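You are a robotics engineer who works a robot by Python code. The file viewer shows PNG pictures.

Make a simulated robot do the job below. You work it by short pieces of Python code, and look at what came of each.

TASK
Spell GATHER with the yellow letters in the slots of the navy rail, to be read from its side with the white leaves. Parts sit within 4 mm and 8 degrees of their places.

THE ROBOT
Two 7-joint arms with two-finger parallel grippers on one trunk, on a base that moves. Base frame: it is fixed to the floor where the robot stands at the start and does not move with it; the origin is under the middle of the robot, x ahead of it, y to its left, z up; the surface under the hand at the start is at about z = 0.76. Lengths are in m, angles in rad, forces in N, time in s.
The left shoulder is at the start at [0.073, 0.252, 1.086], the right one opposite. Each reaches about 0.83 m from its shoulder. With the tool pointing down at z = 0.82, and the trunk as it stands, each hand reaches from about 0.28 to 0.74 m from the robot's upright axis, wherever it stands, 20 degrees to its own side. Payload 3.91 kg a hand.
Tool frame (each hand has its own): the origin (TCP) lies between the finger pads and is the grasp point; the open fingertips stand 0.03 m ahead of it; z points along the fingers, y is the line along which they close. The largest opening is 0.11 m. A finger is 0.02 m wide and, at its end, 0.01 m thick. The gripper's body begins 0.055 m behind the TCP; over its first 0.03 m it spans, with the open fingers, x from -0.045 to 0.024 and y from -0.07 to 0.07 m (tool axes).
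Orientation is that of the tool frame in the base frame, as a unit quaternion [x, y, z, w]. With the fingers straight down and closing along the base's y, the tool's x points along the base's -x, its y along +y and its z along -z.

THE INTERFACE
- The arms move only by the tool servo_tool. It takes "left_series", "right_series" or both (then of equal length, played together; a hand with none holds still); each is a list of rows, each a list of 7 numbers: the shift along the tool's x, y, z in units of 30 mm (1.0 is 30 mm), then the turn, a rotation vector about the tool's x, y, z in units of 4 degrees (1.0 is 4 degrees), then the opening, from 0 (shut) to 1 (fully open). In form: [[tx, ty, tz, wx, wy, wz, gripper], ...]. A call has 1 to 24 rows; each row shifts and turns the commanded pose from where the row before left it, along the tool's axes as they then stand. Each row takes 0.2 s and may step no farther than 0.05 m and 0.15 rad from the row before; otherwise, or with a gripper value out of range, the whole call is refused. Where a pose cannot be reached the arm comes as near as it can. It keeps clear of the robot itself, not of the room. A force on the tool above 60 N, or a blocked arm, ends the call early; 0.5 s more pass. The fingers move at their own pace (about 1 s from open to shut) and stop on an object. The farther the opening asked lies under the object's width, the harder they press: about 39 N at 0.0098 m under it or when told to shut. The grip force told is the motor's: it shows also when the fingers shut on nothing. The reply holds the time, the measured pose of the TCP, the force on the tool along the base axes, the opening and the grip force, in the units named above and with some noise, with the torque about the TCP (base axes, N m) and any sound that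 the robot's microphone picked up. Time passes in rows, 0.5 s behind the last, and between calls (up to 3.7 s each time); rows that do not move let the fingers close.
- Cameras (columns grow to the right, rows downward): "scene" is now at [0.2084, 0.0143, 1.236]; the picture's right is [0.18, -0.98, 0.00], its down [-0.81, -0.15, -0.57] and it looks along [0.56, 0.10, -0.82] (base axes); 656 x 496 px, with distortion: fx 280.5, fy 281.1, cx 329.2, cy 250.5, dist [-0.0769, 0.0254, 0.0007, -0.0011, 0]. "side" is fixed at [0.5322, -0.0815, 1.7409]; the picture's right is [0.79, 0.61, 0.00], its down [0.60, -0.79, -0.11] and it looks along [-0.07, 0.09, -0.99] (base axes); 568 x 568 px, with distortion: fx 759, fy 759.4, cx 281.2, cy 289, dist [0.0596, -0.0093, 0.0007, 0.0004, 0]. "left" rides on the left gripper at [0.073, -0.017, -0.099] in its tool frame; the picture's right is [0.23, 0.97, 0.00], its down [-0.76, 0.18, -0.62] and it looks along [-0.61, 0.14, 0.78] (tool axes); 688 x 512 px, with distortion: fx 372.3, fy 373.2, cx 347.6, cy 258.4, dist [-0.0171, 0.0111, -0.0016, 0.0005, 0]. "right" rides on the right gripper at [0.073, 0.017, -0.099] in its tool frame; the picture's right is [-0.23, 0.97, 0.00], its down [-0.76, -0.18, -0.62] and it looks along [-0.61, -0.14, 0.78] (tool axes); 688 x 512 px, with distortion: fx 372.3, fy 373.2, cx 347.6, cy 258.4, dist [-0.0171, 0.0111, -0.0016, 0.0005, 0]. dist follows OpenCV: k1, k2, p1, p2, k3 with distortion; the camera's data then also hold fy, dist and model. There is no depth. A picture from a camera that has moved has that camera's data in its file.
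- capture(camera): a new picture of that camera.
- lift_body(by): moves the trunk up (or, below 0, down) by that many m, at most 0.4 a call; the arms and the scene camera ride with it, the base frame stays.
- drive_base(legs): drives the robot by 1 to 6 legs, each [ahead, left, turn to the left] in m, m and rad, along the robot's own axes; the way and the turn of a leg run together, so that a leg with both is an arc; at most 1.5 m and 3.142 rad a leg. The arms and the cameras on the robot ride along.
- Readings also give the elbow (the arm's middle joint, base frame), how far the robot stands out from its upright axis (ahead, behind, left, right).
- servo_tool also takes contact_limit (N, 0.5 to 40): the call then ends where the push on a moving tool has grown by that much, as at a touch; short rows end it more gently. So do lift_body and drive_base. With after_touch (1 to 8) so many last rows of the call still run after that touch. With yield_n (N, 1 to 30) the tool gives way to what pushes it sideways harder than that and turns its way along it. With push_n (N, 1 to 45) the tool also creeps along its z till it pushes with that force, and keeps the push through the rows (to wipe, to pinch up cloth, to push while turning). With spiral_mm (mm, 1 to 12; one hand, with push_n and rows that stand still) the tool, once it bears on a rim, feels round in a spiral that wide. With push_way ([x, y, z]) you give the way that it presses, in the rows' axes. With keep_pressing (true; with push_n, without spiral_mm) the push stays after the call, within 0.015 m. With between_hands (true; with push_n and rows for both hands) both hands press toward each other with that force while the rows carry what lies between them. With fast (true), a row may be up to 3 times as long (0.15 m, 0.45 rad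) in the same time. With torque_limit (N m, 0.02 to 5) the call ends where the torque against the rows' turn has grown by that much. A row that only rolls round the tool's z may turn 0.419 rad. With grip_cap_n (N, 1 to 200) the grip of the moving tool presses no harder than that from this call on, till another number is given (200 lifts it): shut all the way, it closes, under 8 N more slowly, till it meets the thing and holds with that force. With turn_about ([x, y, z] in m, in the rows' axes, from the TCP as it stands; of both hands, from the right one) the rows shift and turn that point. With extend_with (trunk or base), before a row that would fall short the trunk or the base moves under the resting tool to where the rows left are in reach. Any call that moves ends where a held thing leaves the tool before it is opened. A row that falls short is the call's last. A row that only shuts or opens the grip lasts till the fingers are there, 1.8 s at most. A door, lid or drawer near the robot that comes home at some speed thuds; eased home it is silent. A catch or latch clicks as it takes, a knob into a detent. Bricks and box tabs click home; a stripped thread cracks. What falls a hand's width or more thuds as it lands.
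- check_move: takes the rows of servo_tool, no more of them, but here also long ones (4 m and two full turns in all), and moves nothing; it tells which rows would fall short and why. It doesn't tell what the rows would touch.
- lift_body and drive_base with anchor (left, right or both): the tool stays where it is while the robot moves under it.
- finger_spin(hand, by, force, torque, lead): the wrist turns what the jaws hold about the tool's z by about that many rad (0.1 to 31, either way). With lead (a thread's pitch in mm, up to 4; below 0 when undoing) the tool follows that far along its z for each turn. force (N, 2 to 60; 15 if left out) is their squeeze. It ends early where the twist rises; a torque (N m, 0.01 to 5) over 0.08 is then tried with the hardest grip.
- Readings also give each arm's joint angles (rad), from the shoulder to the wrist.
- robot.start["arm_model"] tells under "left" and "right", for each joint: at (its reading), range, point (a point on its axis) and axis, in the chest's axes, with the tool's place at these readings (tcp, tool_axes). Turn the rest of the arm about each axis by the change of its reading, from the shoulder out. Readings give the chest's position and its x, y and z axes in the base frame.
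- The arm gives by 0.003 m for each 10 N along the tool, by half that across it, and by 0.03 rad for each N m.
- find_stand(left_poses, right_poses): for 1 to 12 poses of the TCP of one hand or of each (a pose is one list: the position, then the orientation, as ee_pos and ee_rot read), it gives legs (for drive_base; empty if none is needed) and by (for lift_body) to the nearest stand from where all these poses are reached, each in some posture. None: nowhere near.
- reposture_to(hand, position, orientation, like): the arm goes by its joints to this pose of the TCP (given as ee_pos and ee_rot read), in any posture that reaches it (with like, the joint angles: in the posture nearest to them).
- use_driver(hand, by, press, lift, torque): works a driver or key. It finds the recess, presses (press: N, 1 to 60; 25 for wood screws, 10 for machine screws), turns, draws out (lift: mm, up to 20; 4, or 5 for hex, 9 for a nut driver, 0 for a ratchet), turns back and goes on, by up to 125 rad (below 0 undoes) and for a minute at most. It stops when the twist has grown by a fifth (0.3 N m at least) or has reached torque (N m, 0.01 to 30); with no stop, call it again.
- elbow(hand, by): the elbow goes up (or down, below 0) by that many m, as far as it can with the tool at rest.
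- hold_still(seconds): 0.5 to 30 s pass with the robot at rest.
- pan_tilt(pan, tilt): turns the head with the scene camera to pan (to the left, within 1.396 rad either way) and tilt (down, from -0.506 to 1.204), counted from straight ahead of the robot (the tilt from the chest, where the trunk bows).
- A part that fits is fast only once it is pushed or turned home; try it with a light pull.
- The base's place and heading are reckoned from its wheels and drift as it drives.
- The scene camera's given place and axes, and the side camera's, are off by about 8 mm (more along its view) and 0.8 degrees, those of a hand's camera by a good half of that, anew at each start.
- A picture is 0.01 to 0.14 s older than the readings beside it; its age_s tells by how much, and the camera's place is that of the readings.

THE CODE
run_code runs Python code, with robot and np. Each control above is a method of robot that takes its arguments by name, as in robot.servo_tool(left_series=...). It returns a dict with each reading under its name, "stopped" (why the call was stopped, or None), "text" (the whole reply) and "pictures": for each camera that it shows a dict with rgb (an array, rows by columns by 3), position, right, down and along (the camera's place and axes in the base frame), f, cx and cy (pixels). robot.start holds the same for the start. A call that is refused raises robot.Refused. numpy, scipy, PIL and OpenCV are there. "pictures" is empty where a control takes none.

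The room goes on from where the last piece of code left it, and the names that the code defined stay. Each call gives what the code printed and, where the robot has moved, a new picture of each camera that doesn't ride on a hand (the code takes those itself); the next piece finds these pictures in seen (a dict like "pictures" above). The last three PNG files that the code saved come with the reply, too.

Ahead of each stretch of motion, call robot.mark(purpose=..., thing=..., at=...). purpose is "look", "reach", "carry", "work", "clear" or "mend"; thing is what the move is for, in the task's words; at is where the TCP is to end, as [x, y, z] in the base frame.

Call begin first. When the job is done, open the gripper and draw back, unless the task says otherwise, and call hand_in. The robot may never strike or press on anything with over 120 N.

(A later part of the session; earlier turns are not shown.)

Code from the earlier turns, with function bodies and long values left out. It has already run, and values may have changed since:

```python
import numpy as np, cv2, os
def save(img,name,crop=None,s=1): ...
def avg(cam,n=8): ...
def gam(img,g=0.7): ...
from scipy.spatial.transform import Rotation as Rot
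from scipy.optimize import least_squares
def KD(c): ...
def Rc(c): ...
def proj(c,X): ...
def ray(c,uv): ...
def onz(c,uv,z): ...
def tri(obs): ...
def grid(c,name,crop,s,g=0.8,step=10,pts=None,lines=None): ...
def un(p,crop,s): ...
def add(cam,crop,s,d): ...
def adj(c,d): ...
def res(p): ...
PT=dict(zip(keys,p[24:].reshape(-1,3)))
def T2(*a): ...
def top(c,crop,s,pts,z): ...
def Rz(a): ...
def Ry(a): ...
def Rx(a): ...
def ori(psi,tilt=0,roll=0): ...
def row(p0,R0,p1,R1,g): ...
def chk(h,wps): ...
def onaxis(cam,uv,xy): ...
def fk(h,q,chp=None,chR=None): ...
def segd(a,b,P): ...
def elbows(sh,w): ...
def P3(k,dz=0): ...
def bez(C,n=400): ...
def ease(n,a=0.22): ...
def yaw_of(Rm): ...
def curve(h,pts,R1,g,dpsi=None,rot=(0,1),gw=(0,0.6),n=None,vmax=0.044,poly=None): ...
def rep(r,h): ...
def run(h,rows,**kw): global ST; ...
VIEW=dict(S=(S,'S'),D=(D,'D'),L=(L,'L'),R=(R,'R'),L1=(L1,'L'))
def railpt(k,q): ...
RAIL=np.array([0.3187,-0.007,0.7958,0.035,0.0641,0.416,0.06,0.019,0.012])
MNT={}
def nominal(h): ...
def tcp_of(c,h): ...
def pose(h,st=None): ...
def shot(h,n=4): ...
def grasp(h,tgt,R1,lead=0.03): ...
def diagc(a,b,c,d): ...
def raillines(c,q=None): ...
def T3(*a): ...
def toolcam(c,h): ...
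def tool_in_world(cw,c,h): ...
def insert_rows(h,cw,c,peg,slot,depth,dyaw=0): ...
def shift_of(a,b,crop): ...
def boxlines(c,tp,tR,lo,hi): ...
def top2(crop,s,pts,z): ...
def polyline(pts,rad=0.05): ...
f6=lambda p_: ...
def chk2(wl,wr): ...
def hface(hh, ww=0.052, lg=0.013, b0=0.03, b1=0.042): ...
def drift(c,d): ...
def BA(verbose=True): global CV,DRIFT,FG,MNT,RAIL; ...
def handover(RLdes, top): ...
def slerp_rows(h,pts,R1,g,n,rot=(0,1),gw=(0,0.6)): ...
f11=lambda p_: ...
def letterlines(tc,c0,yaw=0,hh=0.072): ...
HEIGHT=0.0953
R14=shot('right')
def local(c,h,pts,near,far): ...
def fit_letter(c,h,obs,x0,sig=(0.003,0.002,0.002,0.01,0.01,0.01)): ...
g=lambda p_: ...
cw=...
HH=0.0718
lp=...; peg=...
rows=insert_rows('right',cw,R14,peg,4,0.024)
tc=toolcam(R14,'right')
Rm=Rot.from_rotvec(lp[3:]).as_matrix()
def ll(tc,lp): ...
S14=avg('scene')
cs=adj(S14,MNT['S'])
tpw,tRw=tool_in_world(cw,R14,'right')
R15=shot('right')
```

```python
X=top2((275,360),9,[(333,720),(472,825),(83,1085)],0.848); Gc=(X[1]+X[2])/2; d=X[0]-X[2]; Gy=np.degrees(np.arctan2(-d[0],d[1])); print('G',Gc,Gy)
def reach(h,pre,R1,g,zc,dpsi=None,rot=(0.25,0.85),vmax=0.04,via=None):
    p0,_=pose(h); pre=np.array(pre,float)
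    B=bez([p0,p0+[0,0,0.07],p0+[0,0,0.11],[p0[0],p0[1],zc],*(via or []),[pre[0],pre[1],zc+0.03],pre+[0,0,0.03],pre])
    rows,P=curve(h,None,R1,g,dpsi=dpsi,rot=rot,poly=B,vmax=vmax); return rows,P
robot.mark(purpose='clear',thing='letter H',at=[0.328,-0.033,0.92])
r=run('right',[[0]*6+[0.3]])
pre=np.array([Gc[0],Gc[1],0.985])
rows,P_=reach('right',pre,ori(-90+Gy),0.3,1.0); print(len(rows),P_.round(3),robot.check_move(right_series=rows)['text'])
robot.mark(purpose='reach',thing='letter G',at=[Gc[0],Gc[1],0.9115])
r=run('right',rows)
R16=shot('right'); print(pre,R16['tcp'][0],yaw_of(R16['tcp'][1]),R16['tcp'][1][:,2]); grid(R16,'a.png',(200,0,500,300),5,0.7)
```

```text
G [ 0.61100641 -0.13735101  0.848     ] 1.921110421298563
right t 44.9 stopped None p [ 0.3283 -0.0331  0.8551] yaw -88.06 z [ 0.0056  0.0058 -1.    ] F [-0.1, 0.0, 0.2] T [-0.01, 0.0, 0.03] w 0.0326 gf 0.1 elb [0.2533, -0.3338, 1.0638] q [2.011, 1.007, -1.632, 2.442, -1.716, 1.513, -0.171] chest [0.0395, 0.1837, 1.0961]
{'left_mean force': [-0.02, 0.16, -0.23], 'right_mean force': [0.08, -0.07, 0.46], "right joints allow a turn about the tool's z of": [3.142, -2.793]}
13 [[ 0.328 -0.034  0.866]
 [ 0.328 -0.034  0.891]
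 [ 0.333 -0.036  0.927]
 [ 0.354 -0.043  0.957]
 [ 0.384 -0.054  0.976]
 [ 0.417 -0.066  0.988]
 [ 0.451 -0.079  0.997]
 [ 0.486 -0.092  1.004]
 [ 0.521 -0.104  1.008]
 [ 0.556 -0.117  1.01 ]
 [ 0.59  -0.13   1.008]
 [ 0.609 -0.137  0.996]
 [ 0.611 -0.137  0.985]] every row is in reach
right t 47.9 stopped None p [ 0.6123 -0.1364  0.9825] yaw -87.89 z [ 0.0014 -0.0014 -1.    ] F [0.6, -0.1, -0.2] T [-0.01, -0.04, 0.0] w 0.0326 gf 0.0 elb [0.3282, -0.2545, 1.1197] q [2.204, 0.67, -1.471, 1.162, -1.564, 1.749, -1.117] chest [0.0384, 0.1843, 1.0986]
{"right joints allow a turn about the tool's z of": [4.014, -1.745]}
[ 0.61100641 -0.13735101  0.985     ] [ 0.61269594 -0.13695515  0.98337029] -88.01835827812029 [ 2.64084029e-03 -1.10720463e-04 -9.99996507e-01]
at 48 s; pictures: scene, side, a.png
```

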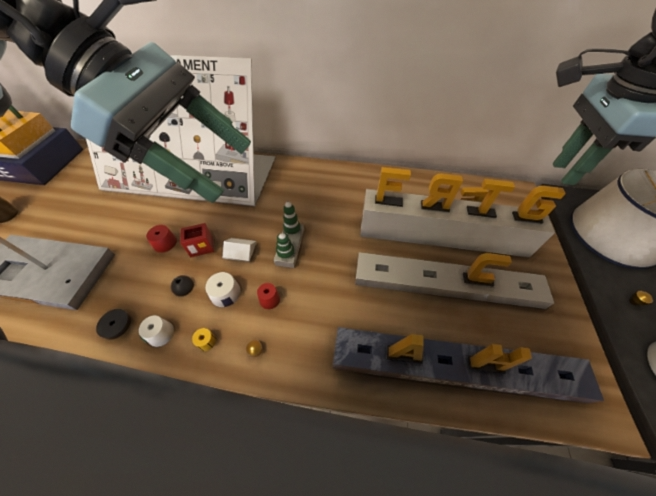

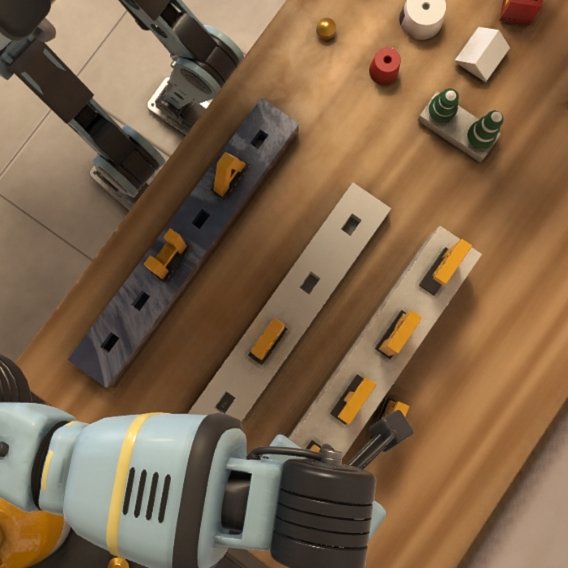

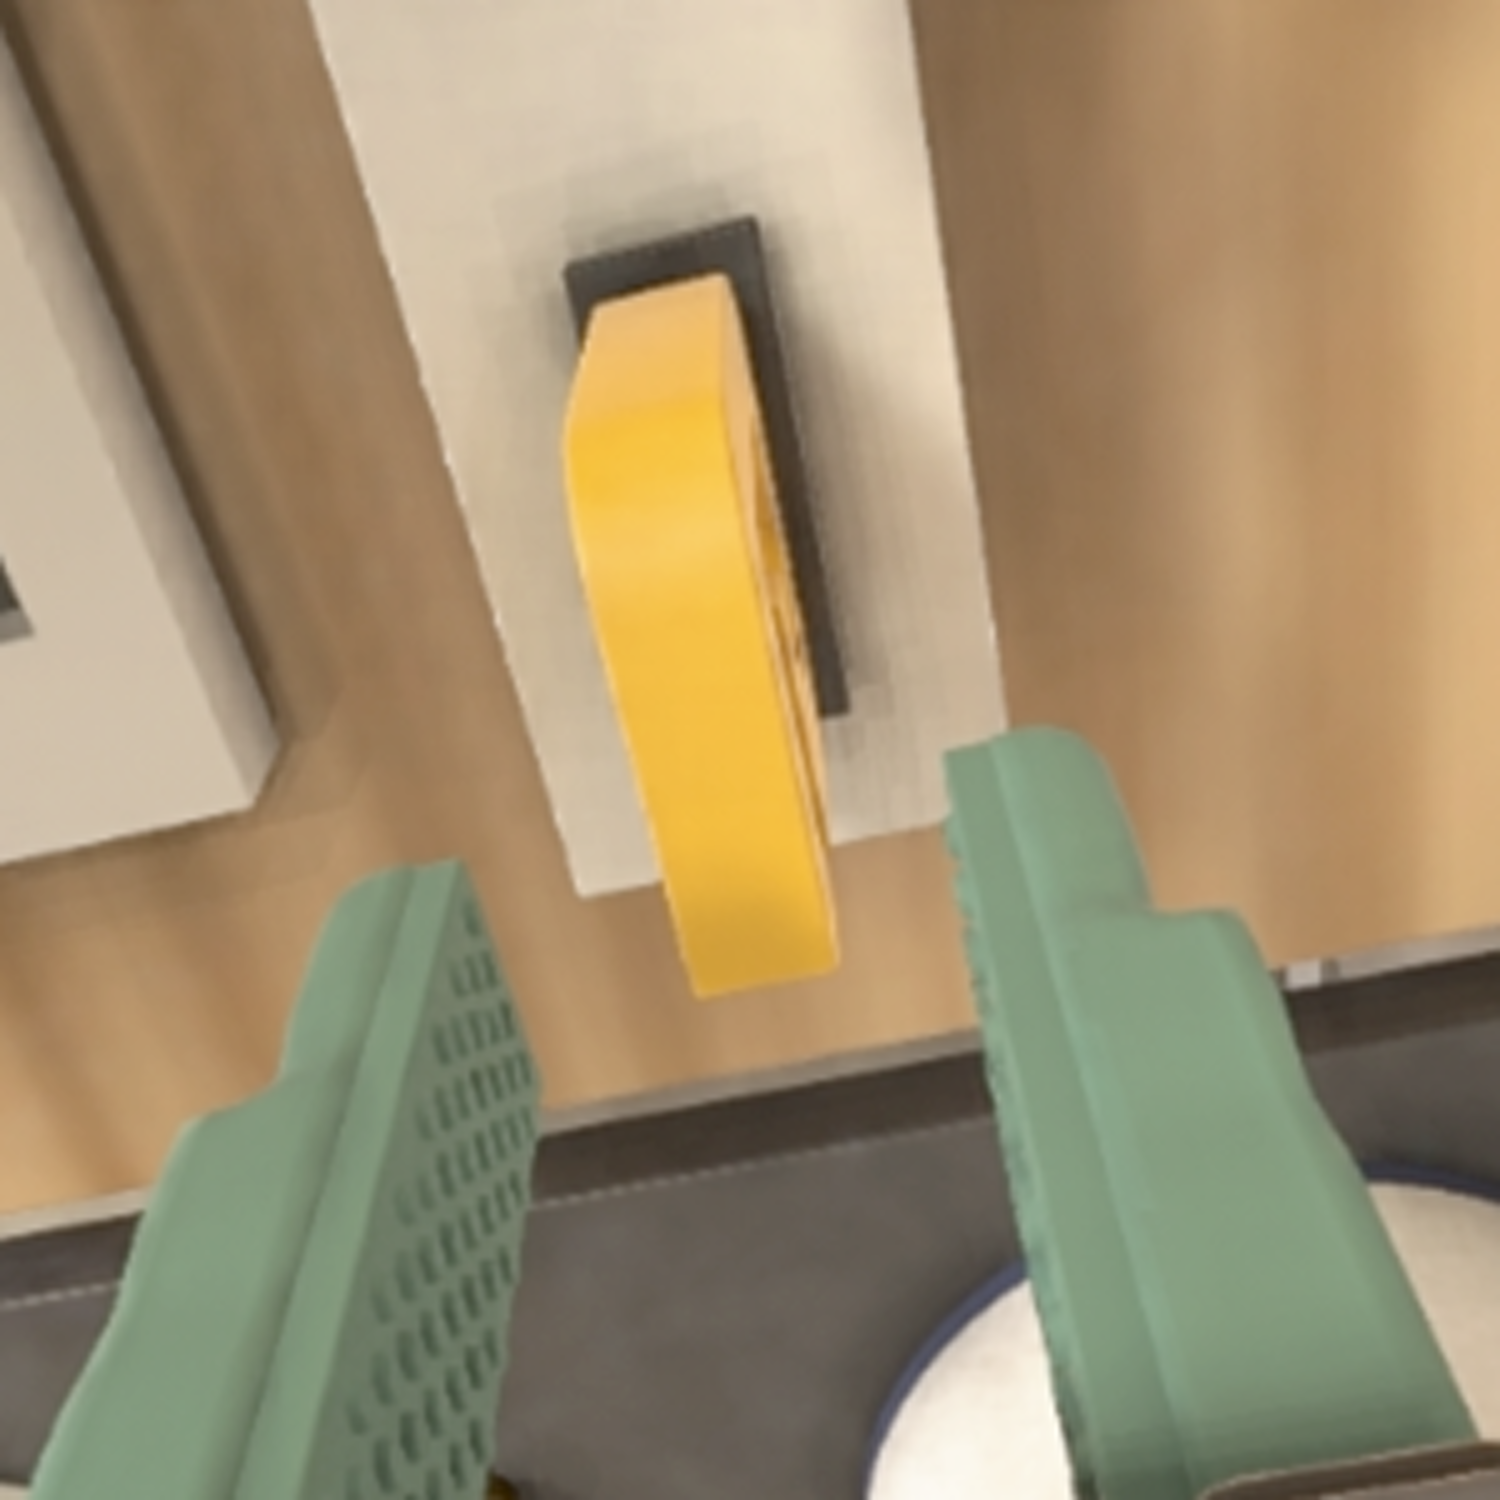

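```python
VIEW['R14']=(R14,'R');VIEW['R16']=(R16,'R')
add('R14',(280,0),11,dict(r3NR=(355,386),r3FR=(682,300)))
add('R14',(0,0),2.2,dict(ls4=diagc((1367,508),(1424,497),(1402,567),(1349,576))))
add('R16',(200,0),5,dict(tNR=(582,898),lFR=(253,806)))
BA()
g=lambda p_:un(p_,(200,0),5)
peg,lp=fit_letter(R16,'right',[((0.0278,-0.0107,HH),g((562,275))),((0.0278,0.0107,HH),g((756,225))),((-0.0278,0.0107,HH),g((849,712))),((-0.026,-0.007,0),g((696,998))),((-0.026,0.007,0),g((840,968)))],(0,-0.001,0.064),sig=(0.003,0.003,0.002,0.005,0.005,0.02))
grid(R16,'a.png',(290,20,400,220),7,0.7,lines=ll(toolcam(R16,'right'),lp))
```

```text
S rms 0.24 {'tbNR': [-0.9, 0.2]}; D rms 0.22 {}; L rms 0.19 {}; R rms 0.29 {}; L1 rms 0.22 {}; L3 rms 0.21 {}; R10 rms 0.34 {}; L10 rms 0.19 {}; S10 rms 0.25 {}; R11 rms 0.16 {}; R14 rms 0.21 {}; R16 rms 0.25 {}; f L1 [0.4 0. ] f L1 [-0.2  0.3] f L1 [-0.3 -0.8] f L [0.  0.8] f L [-0.  -0.9] f L [ 1.2 -0.8] f L [-0.8  0.2] f R [0.7 0.1] f R [0.3 1.9] f R [ 0.1 -0.2] f R [-0.5  0.1] f R11 [ 0.1 -0.7] f R11 [-0.2 -1. ] f R11 [-0.3  0.4] 
S [ 0.0093  0.0023 -0.0085  0.0022  0.005  -0.002 ]
D [-0.     -0.0026  0.0008  0.0071  0.0006 -0.0013]
L [ 0.0012 -0.0026  0.0106  0.0029 -0.0109 -0.0069]
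R [ 0.0005  0.004   0.0126 -0.0034  0.0014 -0.0023]
rail [ 0.3259 -0.0079  0.7902  0.0322  0.0641  0.4139  0.0599  0.0229  0.013 ] yaw 1.8474734960706558 fing [0.0096 0.0299 0.0009] drift [ 0.001   0.0031 -0.0054]
{'R10': [0.0001, -0.0003, 0.0005, -0.0002, -0.0005, -0.0002], 'L10': [-0.0005, 0.0002, 0.0, -0.0003, -0.0009, -0.0012], 'S10': [-0.0002, 0.0001, 0.0, -0.0003, 0.0004, 0.0004], 'R11': [-0.0, -0.0001, 0.0001, 0.0001, -0.0, 0.0], 'R14': [-0.0004, 0.0, -0.0001, 0.0, 0.0004, -0.0016], 'R16': [0.0001, -0.0001, 0.0001, -0.0001, 0.0007, -0.0001]}
letter [-0.0007 -0.0026  0.0692] [ 0.05 -0.76  0.05] res [ 0.7 -0.3 -0.7 -0.1 -0.3 -0.8  0.5  0.4 -0.3  0.7] peg [-0.002  -0.0027  0.1644]
at 48 s; pictures: a.png
```

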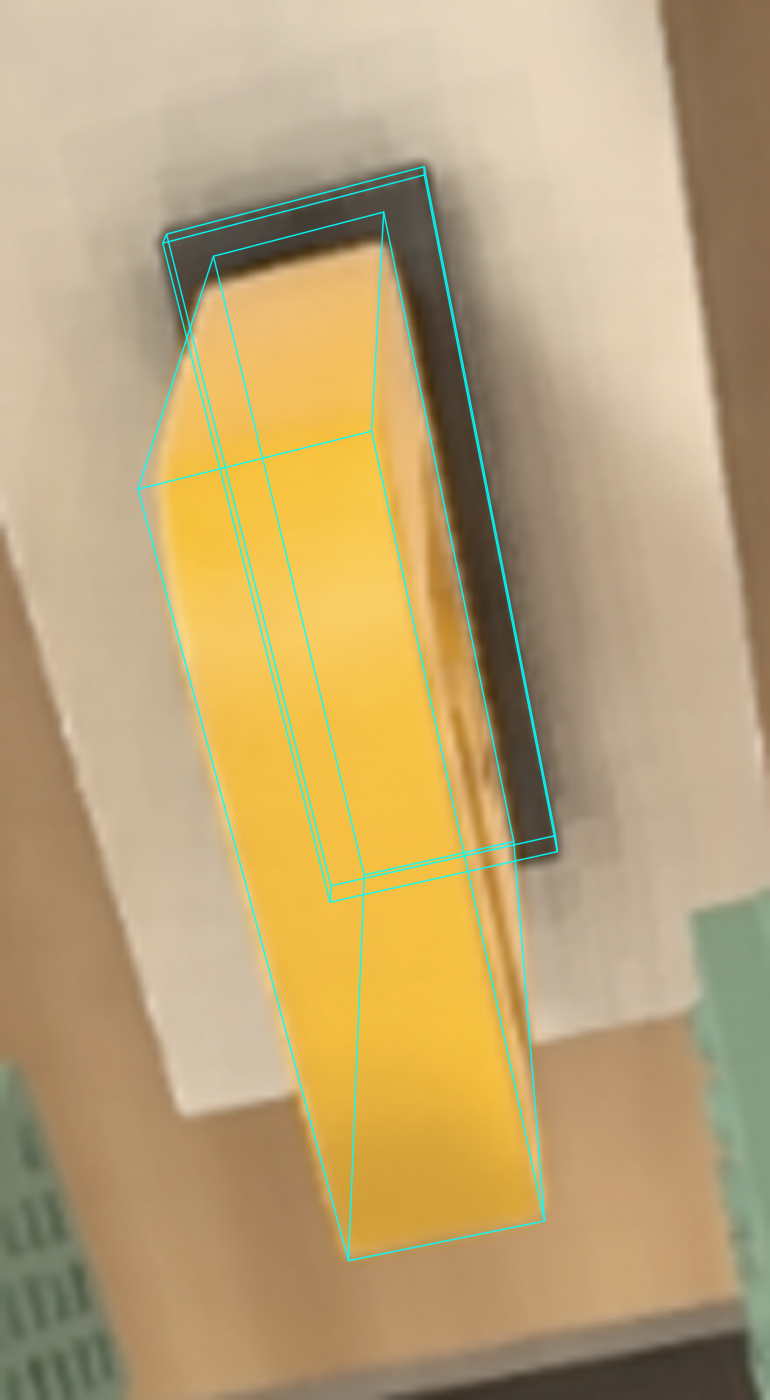

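```python
c=adj(R16,MNT['R']); zr=PT['tNL'][2]
X=onz(c,[g((562,275)),g((756,225)),g((849,712))],zr+0.0042); print(zr,X.round(4),np.linalg.norm(X[0]-X[1]),np.linalg.norm(X[2]-X[1])); cG=(X[0]+X[2])/2; d=X[1]-X[2]; yG=np.degrees(np.arctan2(-d[0],d[1]))
print(cG,yG,onz(c,[g((696,998)),g((840,968))],zr+0.076).round(4))
tG=np.array([cG[0],cG[1],zr+0.076-0.010])
rows=grasp('right',tG,ori(-90+1.9))+[[0]*6+[0.3],[0]*6+[0.16],[0]*6+[0.0]]
r=run('right',rows)
R17=shot('right'); print(tG,R17['tcp'][0]); grid(R17,'a.png',(250,40,470,330),5,0.7)
```

```text
0.8437583552903054 [[ 0.599  -0.1105  0.848 ]
 [ 0.6207 -0.1098  0.848 ]
 [ 0.6222 -0.1647  0.848 ]] 0.021647821817377524 0.05491209491205365
[ 0.6106135  -0.13760176  0.84795836] 1.6211703672030093 [[ 0.6046 -0.1608  0.9198]
 [ 0.6186 -0.1603  0.9198]]
right t 50.2 stopped None p [ 0.6094 -0.1359  0.9106] yaw -87.89 z [-0.007  -0.0044 -1.    ] F [-0.5, -0.4, 0.0] T [0.01, 0.02, -0.02] w 0.0137 gf 38.8 elb [0.3275, -0.2597, 1.0909] q [2.114, 0.695, -1.534, 1.213, -1.581, 1.616, -1.096] chest [0.041, 0.1839, 1.0965]
{'left_mean force': [-0.34, 0.09, -0.08], 'right_mean force': [-0.02, -0.06, 0.04], "right joints allow a turn about the tool's z of": [4.014, -1.92]}
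[ 0.6106135  -0.13760176  0.90975836] [ 0.60925279 -0.13565705  0.91044536]
at 50 s; pictures: scene, side, a.png
```

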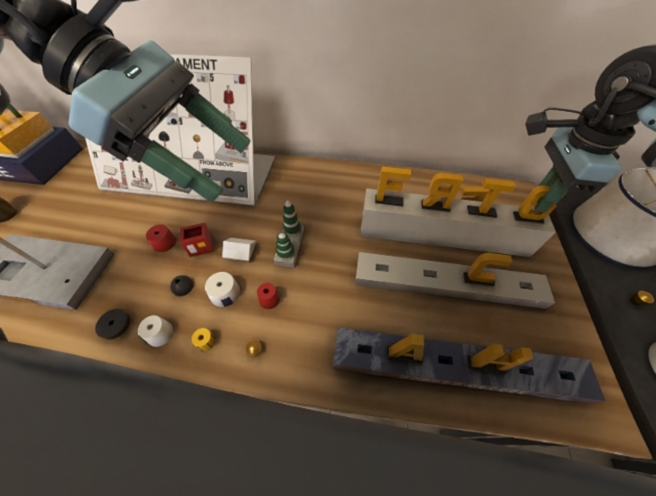

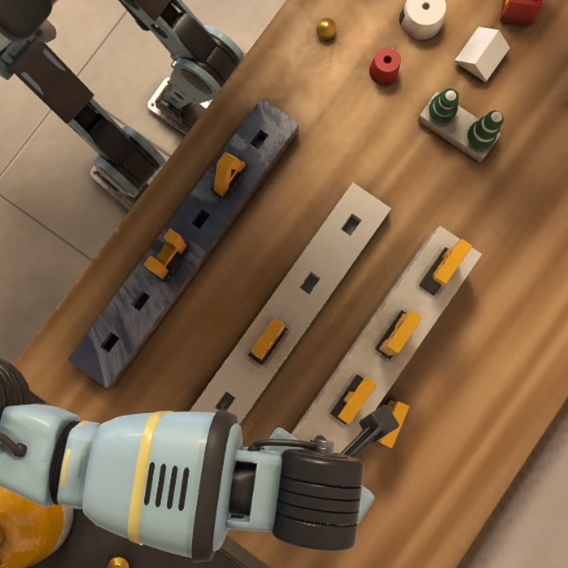

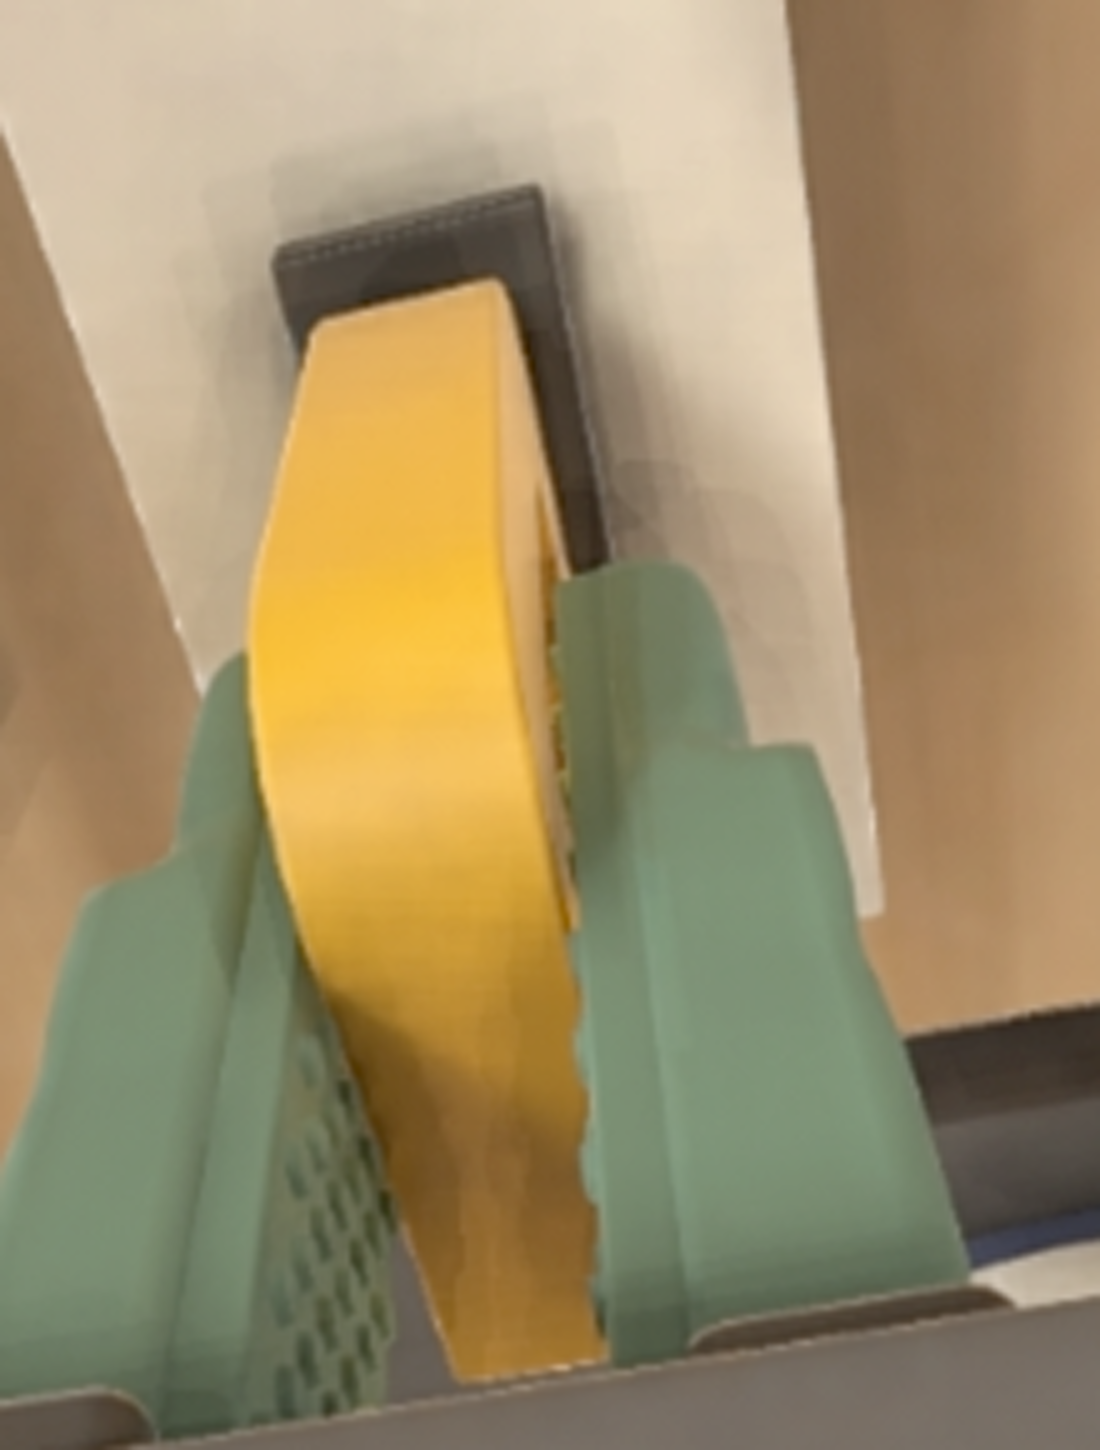

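```python
def carry(h,slot,peg,zc=0.985,dpsi=None,gap=0.012,rot=(0.2,0.85),first=None,vmax=0.042,rin=0.048):
    p0,Ra=pose(h); RP=ori(-90+np.degrees(RAIL[3])); tgt=railpt('r%d'%slot,RAIL)+[0,0,gap]-RP@np.array(peg)
    pts=[p0,[p0[0],p0[1],zc]]+([first] if first is not None else [])+[[tgt[0],tgt[1],zc],tgt]
    rad=[(rin,0.05)]+([(0.04,0.08)] if first is not None else [])+[(0.05,0.05)]
    rows,P=curve(h,None,RP,0.0,dpsi=dpsi,rot=rot,poly=polyline(pts,rad),vmax=vmax); return rows,P,tgt
tc=toolcam(R17,'right'); g=lambda p_:un(p_,(250,40),5)
X=onz(tc,[g((272,266)),g((543,197))],0.0625); print(X.round(4))
pegG=np.array([X[:,0].mean()-0.0275,X[:,1].mean(),0.0625+0.0235]); print(pegG)
rows,P_,tgt=carry('right',1,pegG,first=[0.50,-0.07,0.985]); print(len(rows),P_.round(3),robot.check_move(right_series=rows)['text'])
robot.mark(purpose='carry',thing='letter G to slot 1 of the navy rail',at=(tgt-[0,0,0.031]).tolist())
r=run('right',rows)
R18=shot('right'); print(tgt,R18['tcp'][0],yaw_of(R18['tcp'][1]),R18['tcp'][1][:,2])
grid(R18,'a.png',(0,0,688,400),2.2,lines=raillines(adj(R18,MNT['R'])))
grid(R18,'b.png',(220,0,440,240),6,0.6)
```

```text
[[ 0.0261 -0.0109  0.0625]
 [ 0.0262  0.0108  0.0625]]
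[-1.32567715e-03 -2.99332583e-05  8.60000000e-02]
16 [[ 0.609 -0.136  0.922]
 [ 0.609 -0.135  0.945]
 [ 0.596 -0.128  0.975]
 [ 0.563 -0.108  0.985]
 [ 0.528 -0.087  0.985]
 [ 0.497 -0.06   0.985]
 [ 0.469 -0.03   0.985]
 [ 0.443  0.001  0.985]
 [ 0.417  0.033  0.985]
 [ 0.392  0.065  0.985]
 [ 0.366  0.097  0.985]
 [ 0.341  0.129  0.983]
 [ 0.323  0.151  0.957]
 [ 0.321  0.154  0.922]
 [ 0.321  0.154  0.899]
 [ 0.321  0.154  0.888]] every row is in reach
right t 53.8 stopped None p [0.3205 0.1539 0.8872] yaw -88.38 z [ 0.0029 -0.0028 -1.    ] F [-0.5, 0.5, -0.7] T [0.02, -0.04, 0.01] w 0.0137 gf 39.2 elb [0.3807, -0.1491, 1.0895] q [2.122, 0.33, -1.62, 2.196, -1.585, 1.531, 0.258] chest [0.0397, 0.1849, 1.0975]
{"right joints allow a turn about the tool's z of": [2.618, -3.142]}
[0.320689   0.15363627 0.88819095] [0.32064881 0.15389777 0.8874628 ] -88.32904248668112 [ 0.00113991  0.00163966 -0.99999801]
at 54 s; pictures: scene, side, a.png, b.png
```

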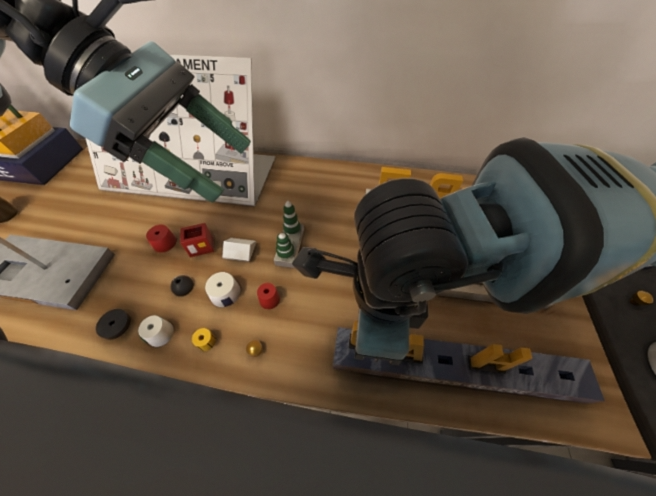

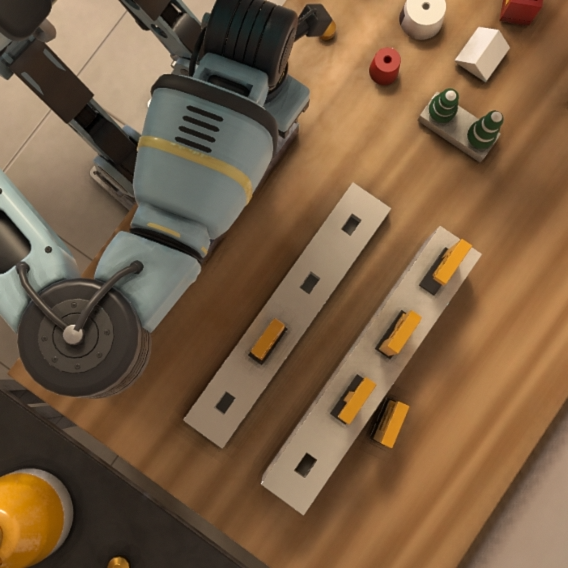

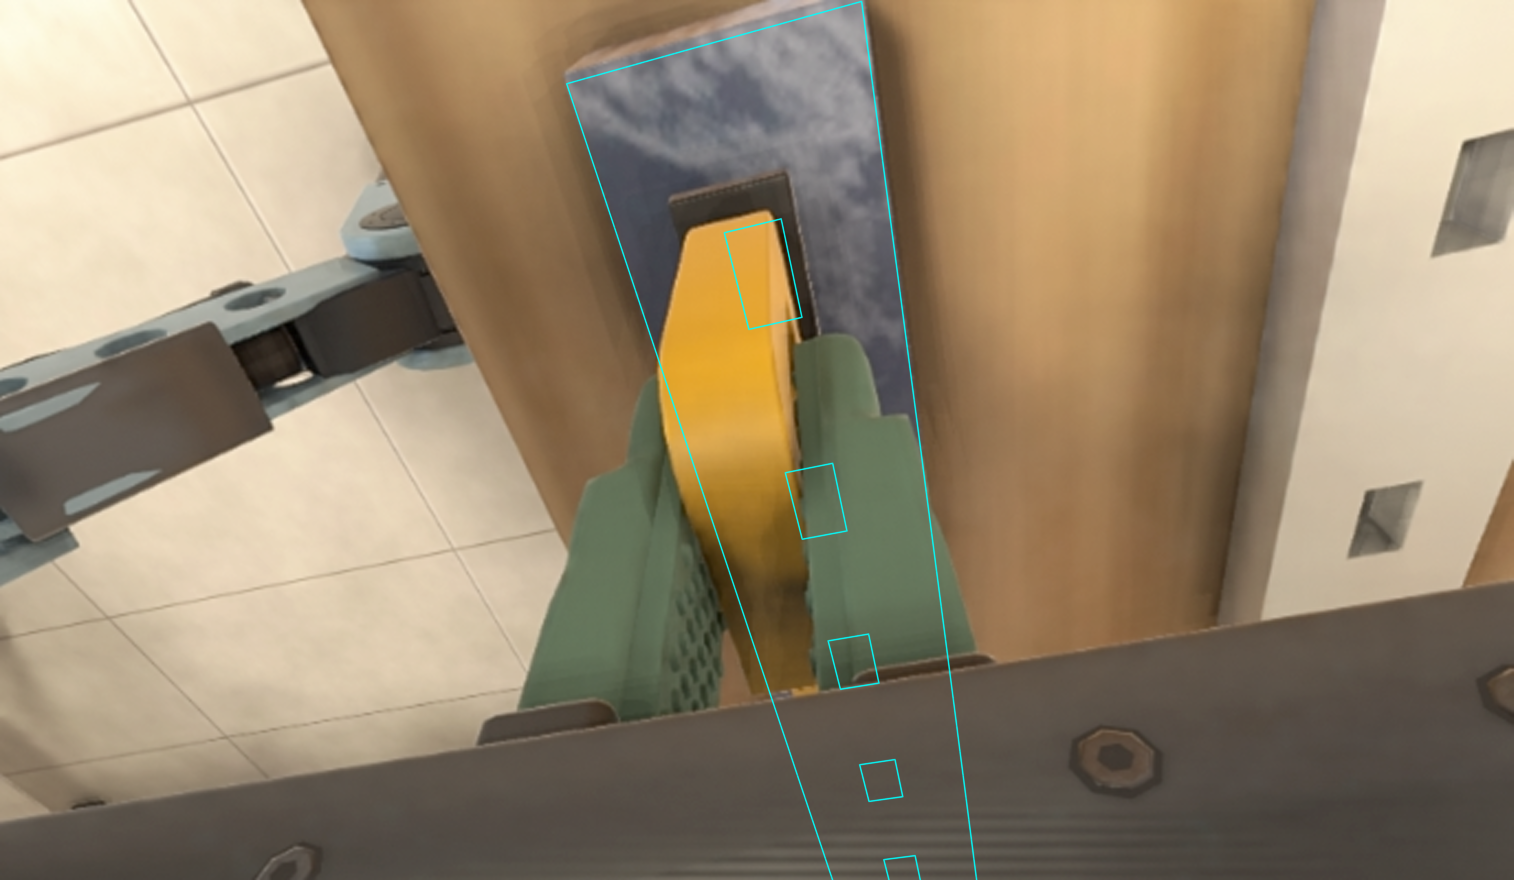

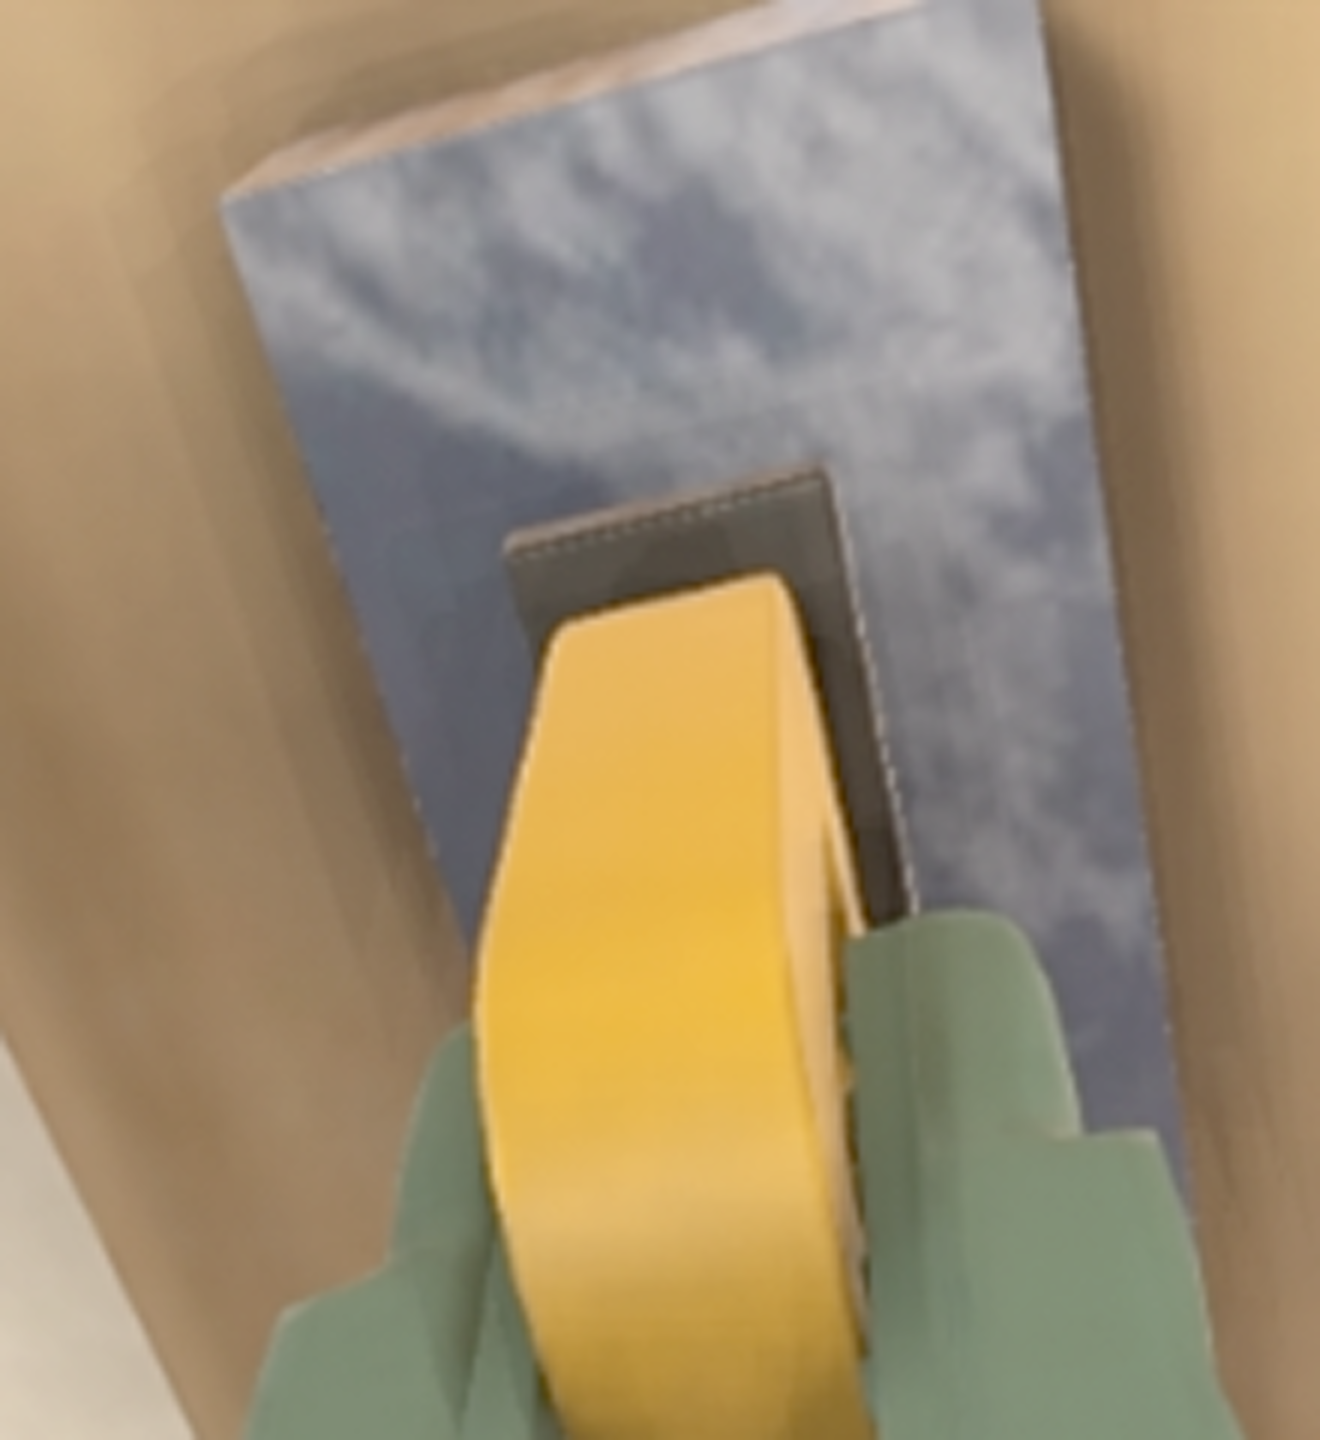

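```python
g=lambda p_:un(p_,(220,0),6)
cw=local(R18,'right',dict(rNL=g((218,205)),ls2=un(diagc((1366,490),(1423,480),(1403,549),(1348,559)),(0,0),2.2)),[g(p_) for p_ in [(325,527),(415,803)]],[g(p_) for p_ in [(1040,0),(1072,270),(1195,1220)]])
X=onz(toolcam(R18,'right'),[g((503,561)),g((830,478))],0.0625); print(X.round(4))
pegG=np.array([X[:,0].mean()-0.0275,X[:,1].mean(),0.086])
print('end line u',((onz(cw,[g((925,0)),g((570,100))],RAIL[2])[:,:2]-RAIL[:2])@[-np.sin(RAIL[3]),np.cos(RAIL[3])]).round(4),RAIL[5]/2)
rows=insert_rows('right',cw,R18,pegG,1,0.024)
r=run('right',rows,contact_limit=8)
R19=shot('right'); print(R19['tcp'][0],'peg depth',RAIL[2]-(R19['tcp'][0][2]-pegG[2])); grid(R19,'a.png',(220,0,440,240),5,0.6,lines=raillines(adj(R19,MNT['R'])))
```

```text
view [-0.0006  0.0001  0.0016 -0.003   0.0024  0.0017] res [ 0.3 -0.2  0.4  0.5 -0.4 -1.2  1.4  0.4  0.4]
[[ 0.0261 -0.0112  0.0625]
 [ 0.0262  0.0107  0.0625]]
end line u [0.2073 0.2073] 0.20695259083567774
peg [0.3202 0.1511 0.8005] slot [0.3207 0.1523 0.7902] err [ 0.0005  0.0012 -0.0103] yaw -88.32 z [ 0.0034 -0.0019 -1.    ]
right t 56.6 stopped stopped in row 10 (right hand): the force on the tool changed by as much as was asked; the commanded pose now lies on the row's line, as far along as the tool got p [0.3215 0.1547 0.8569] yaw -88.38 z [ 0.0014 -0.0014 -1.    ] F [-0.8, -0.4, 1.6] T [0.0, -0.01, -0.02] w 0.0137 gf 39.4 elb [0.3792, -0.1475, 1.0769] q [2.079, 0.325, -1.682, 2.182, -1.662, 1.491, 0.255] chest [0.0394, 0.1849, 1.098]
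{"right joints allow a turn about the tool's z of": [2.793, -3.142], 'stopped in row 10 (right hand)': "the force on the tool changed by as much as was asked; the commanded pose now lies on the row's line, as far along as the tool got"}
[0.32121246 0.15350788 0.8570577 ] peg depth 0.019133249979173095
at 57 s; pictures: scene, side, a.png
```

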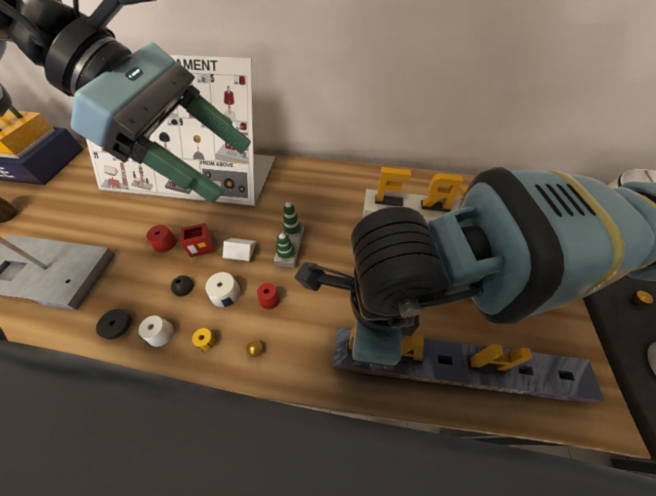

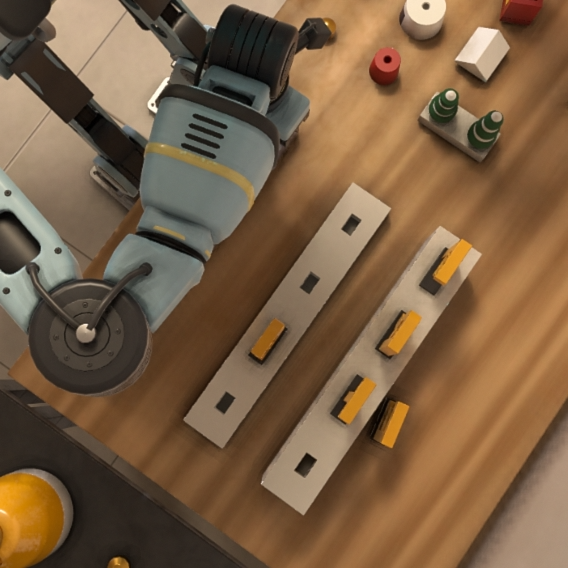

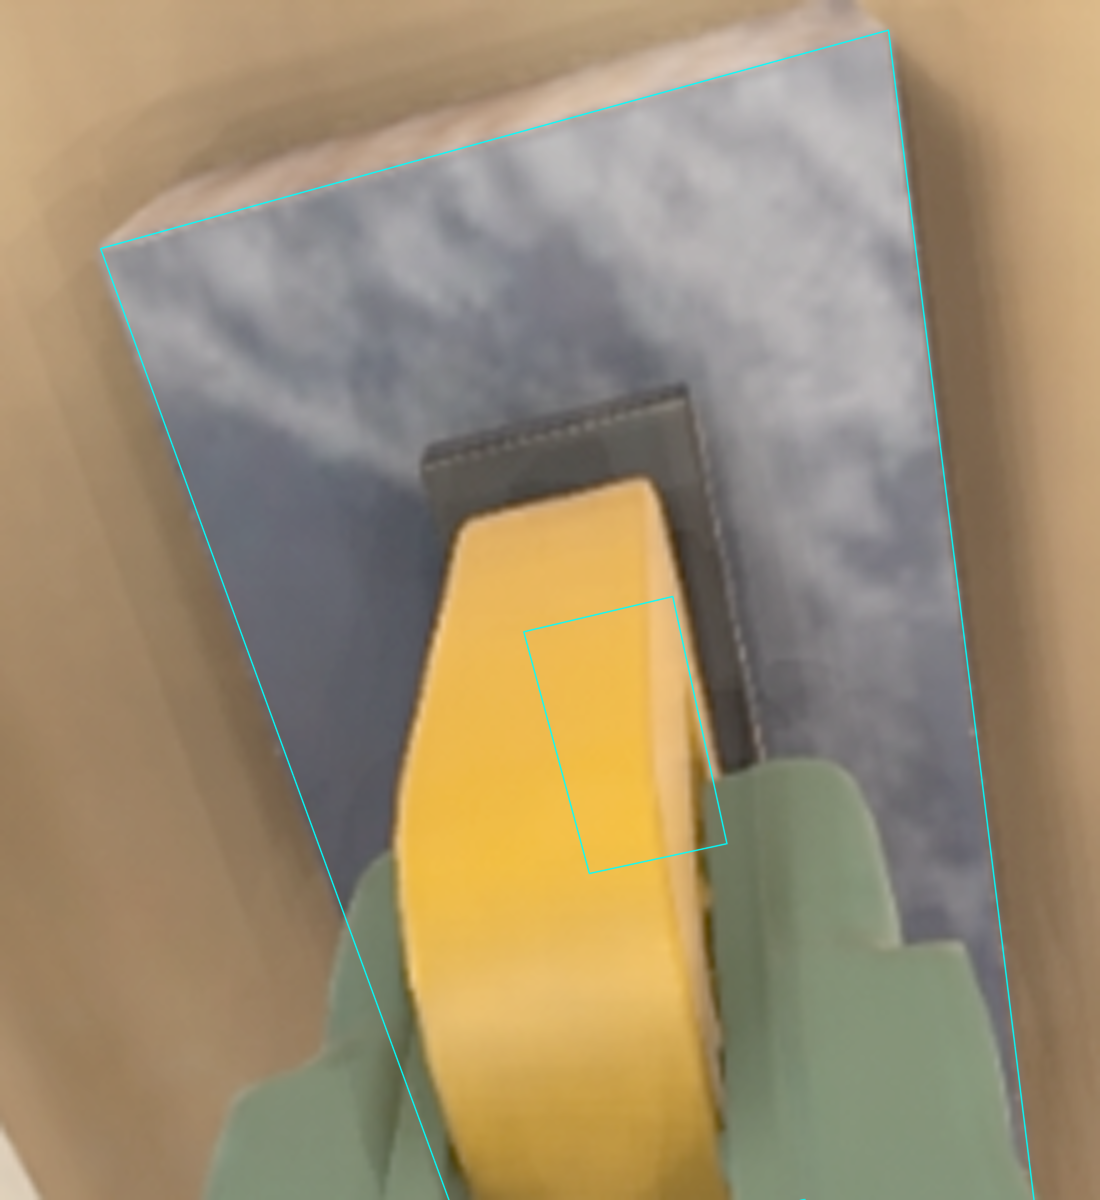

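```python
X=top2((275,360),9,[(820,152),(915,220),(662,585),(566,512)],zr+0.076); d=X[0]+X[1]-X[2]-X[3]; Tc=X.mean(0);Ty=np.degrees(np.arctan2(-d[0],d[1])); print('T',Tc,Ty)
robot.mark(purpose='clear',thing='letter G',at=[0.321,0.153,0.92])
r=run('right',[[0]*6+[0.3]])
pre=np.array([Tc[0],Tc[1],0.982])
rows,P_=reach('right',pre,ori(-90+Ty),0.3,1.0); print(len(rows),robot.check_move(right_series=rows)['text'])
robot.mark(purpose='reach',thing='letter T',at=[Tc[0],Tc[1],0.91])
r=run('right',rows)
R20=shot('right'); print(pre,R20['tcp'][0],yaw_of(R20['tcp'][1]),R20['tcp'][1][:,2]); grid(R20,'a.png',(200,0,500,300),5,0.7)
```

```text
T [ 0.60768503 -0.04528111  0.91975836] 1.3280467265401965
right t 57.1 stopped None p [0.3215 0.1547 0.8568] yaw -88.38 z [ 0.0014 -0.0014 -1.    ] F [0.7, 0.4, 0.1] T [-0.01, 0.03, 0.0] w 0.0334 gf 0.0 elb [0.3792, -0.1475, 1.0769] q [2.079, 0.325, -1.682, 2.183, -1.662, 1.491, 0.255] chest [0.0395, 0.185, 1.098]
{'left_mean force': [-0.15, 0.0, -0.18], 'right_mean force': [-0.04, -0.1, 0.13], "right joints allow a turn about the tool's z of": [2.793, -3.142]}
14 every row is in reach
right t 60.3 stopped None p [ 0.6094 -0.0422  0.9824] yaw -88.38 z [ 0.0014 -0.0014 -1.    ] F [0.7, -0.1, -0.6] T [-0.01, -0.02, -0.01] w 0.0334 gf 0.0 elb [0.3545, -0.2087, 1.1272] q [2.21, 0.527, -1.494, 1.211, -1.532, 1.724, -0.916] chest [0.0382, 0.1852, 1.1001]
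{"right joints allow a turn about the tool's z of": [3.84, -2.094]}
[ 0.60768503 -0.04528111  0.982     ] [ 0.60822105 -0.04311574  0.98338463] -88.35007823281272 [ 0.00214378 -0.00158183 -0.99999645]
at 60 s; pictures: scene, side, a.png
```

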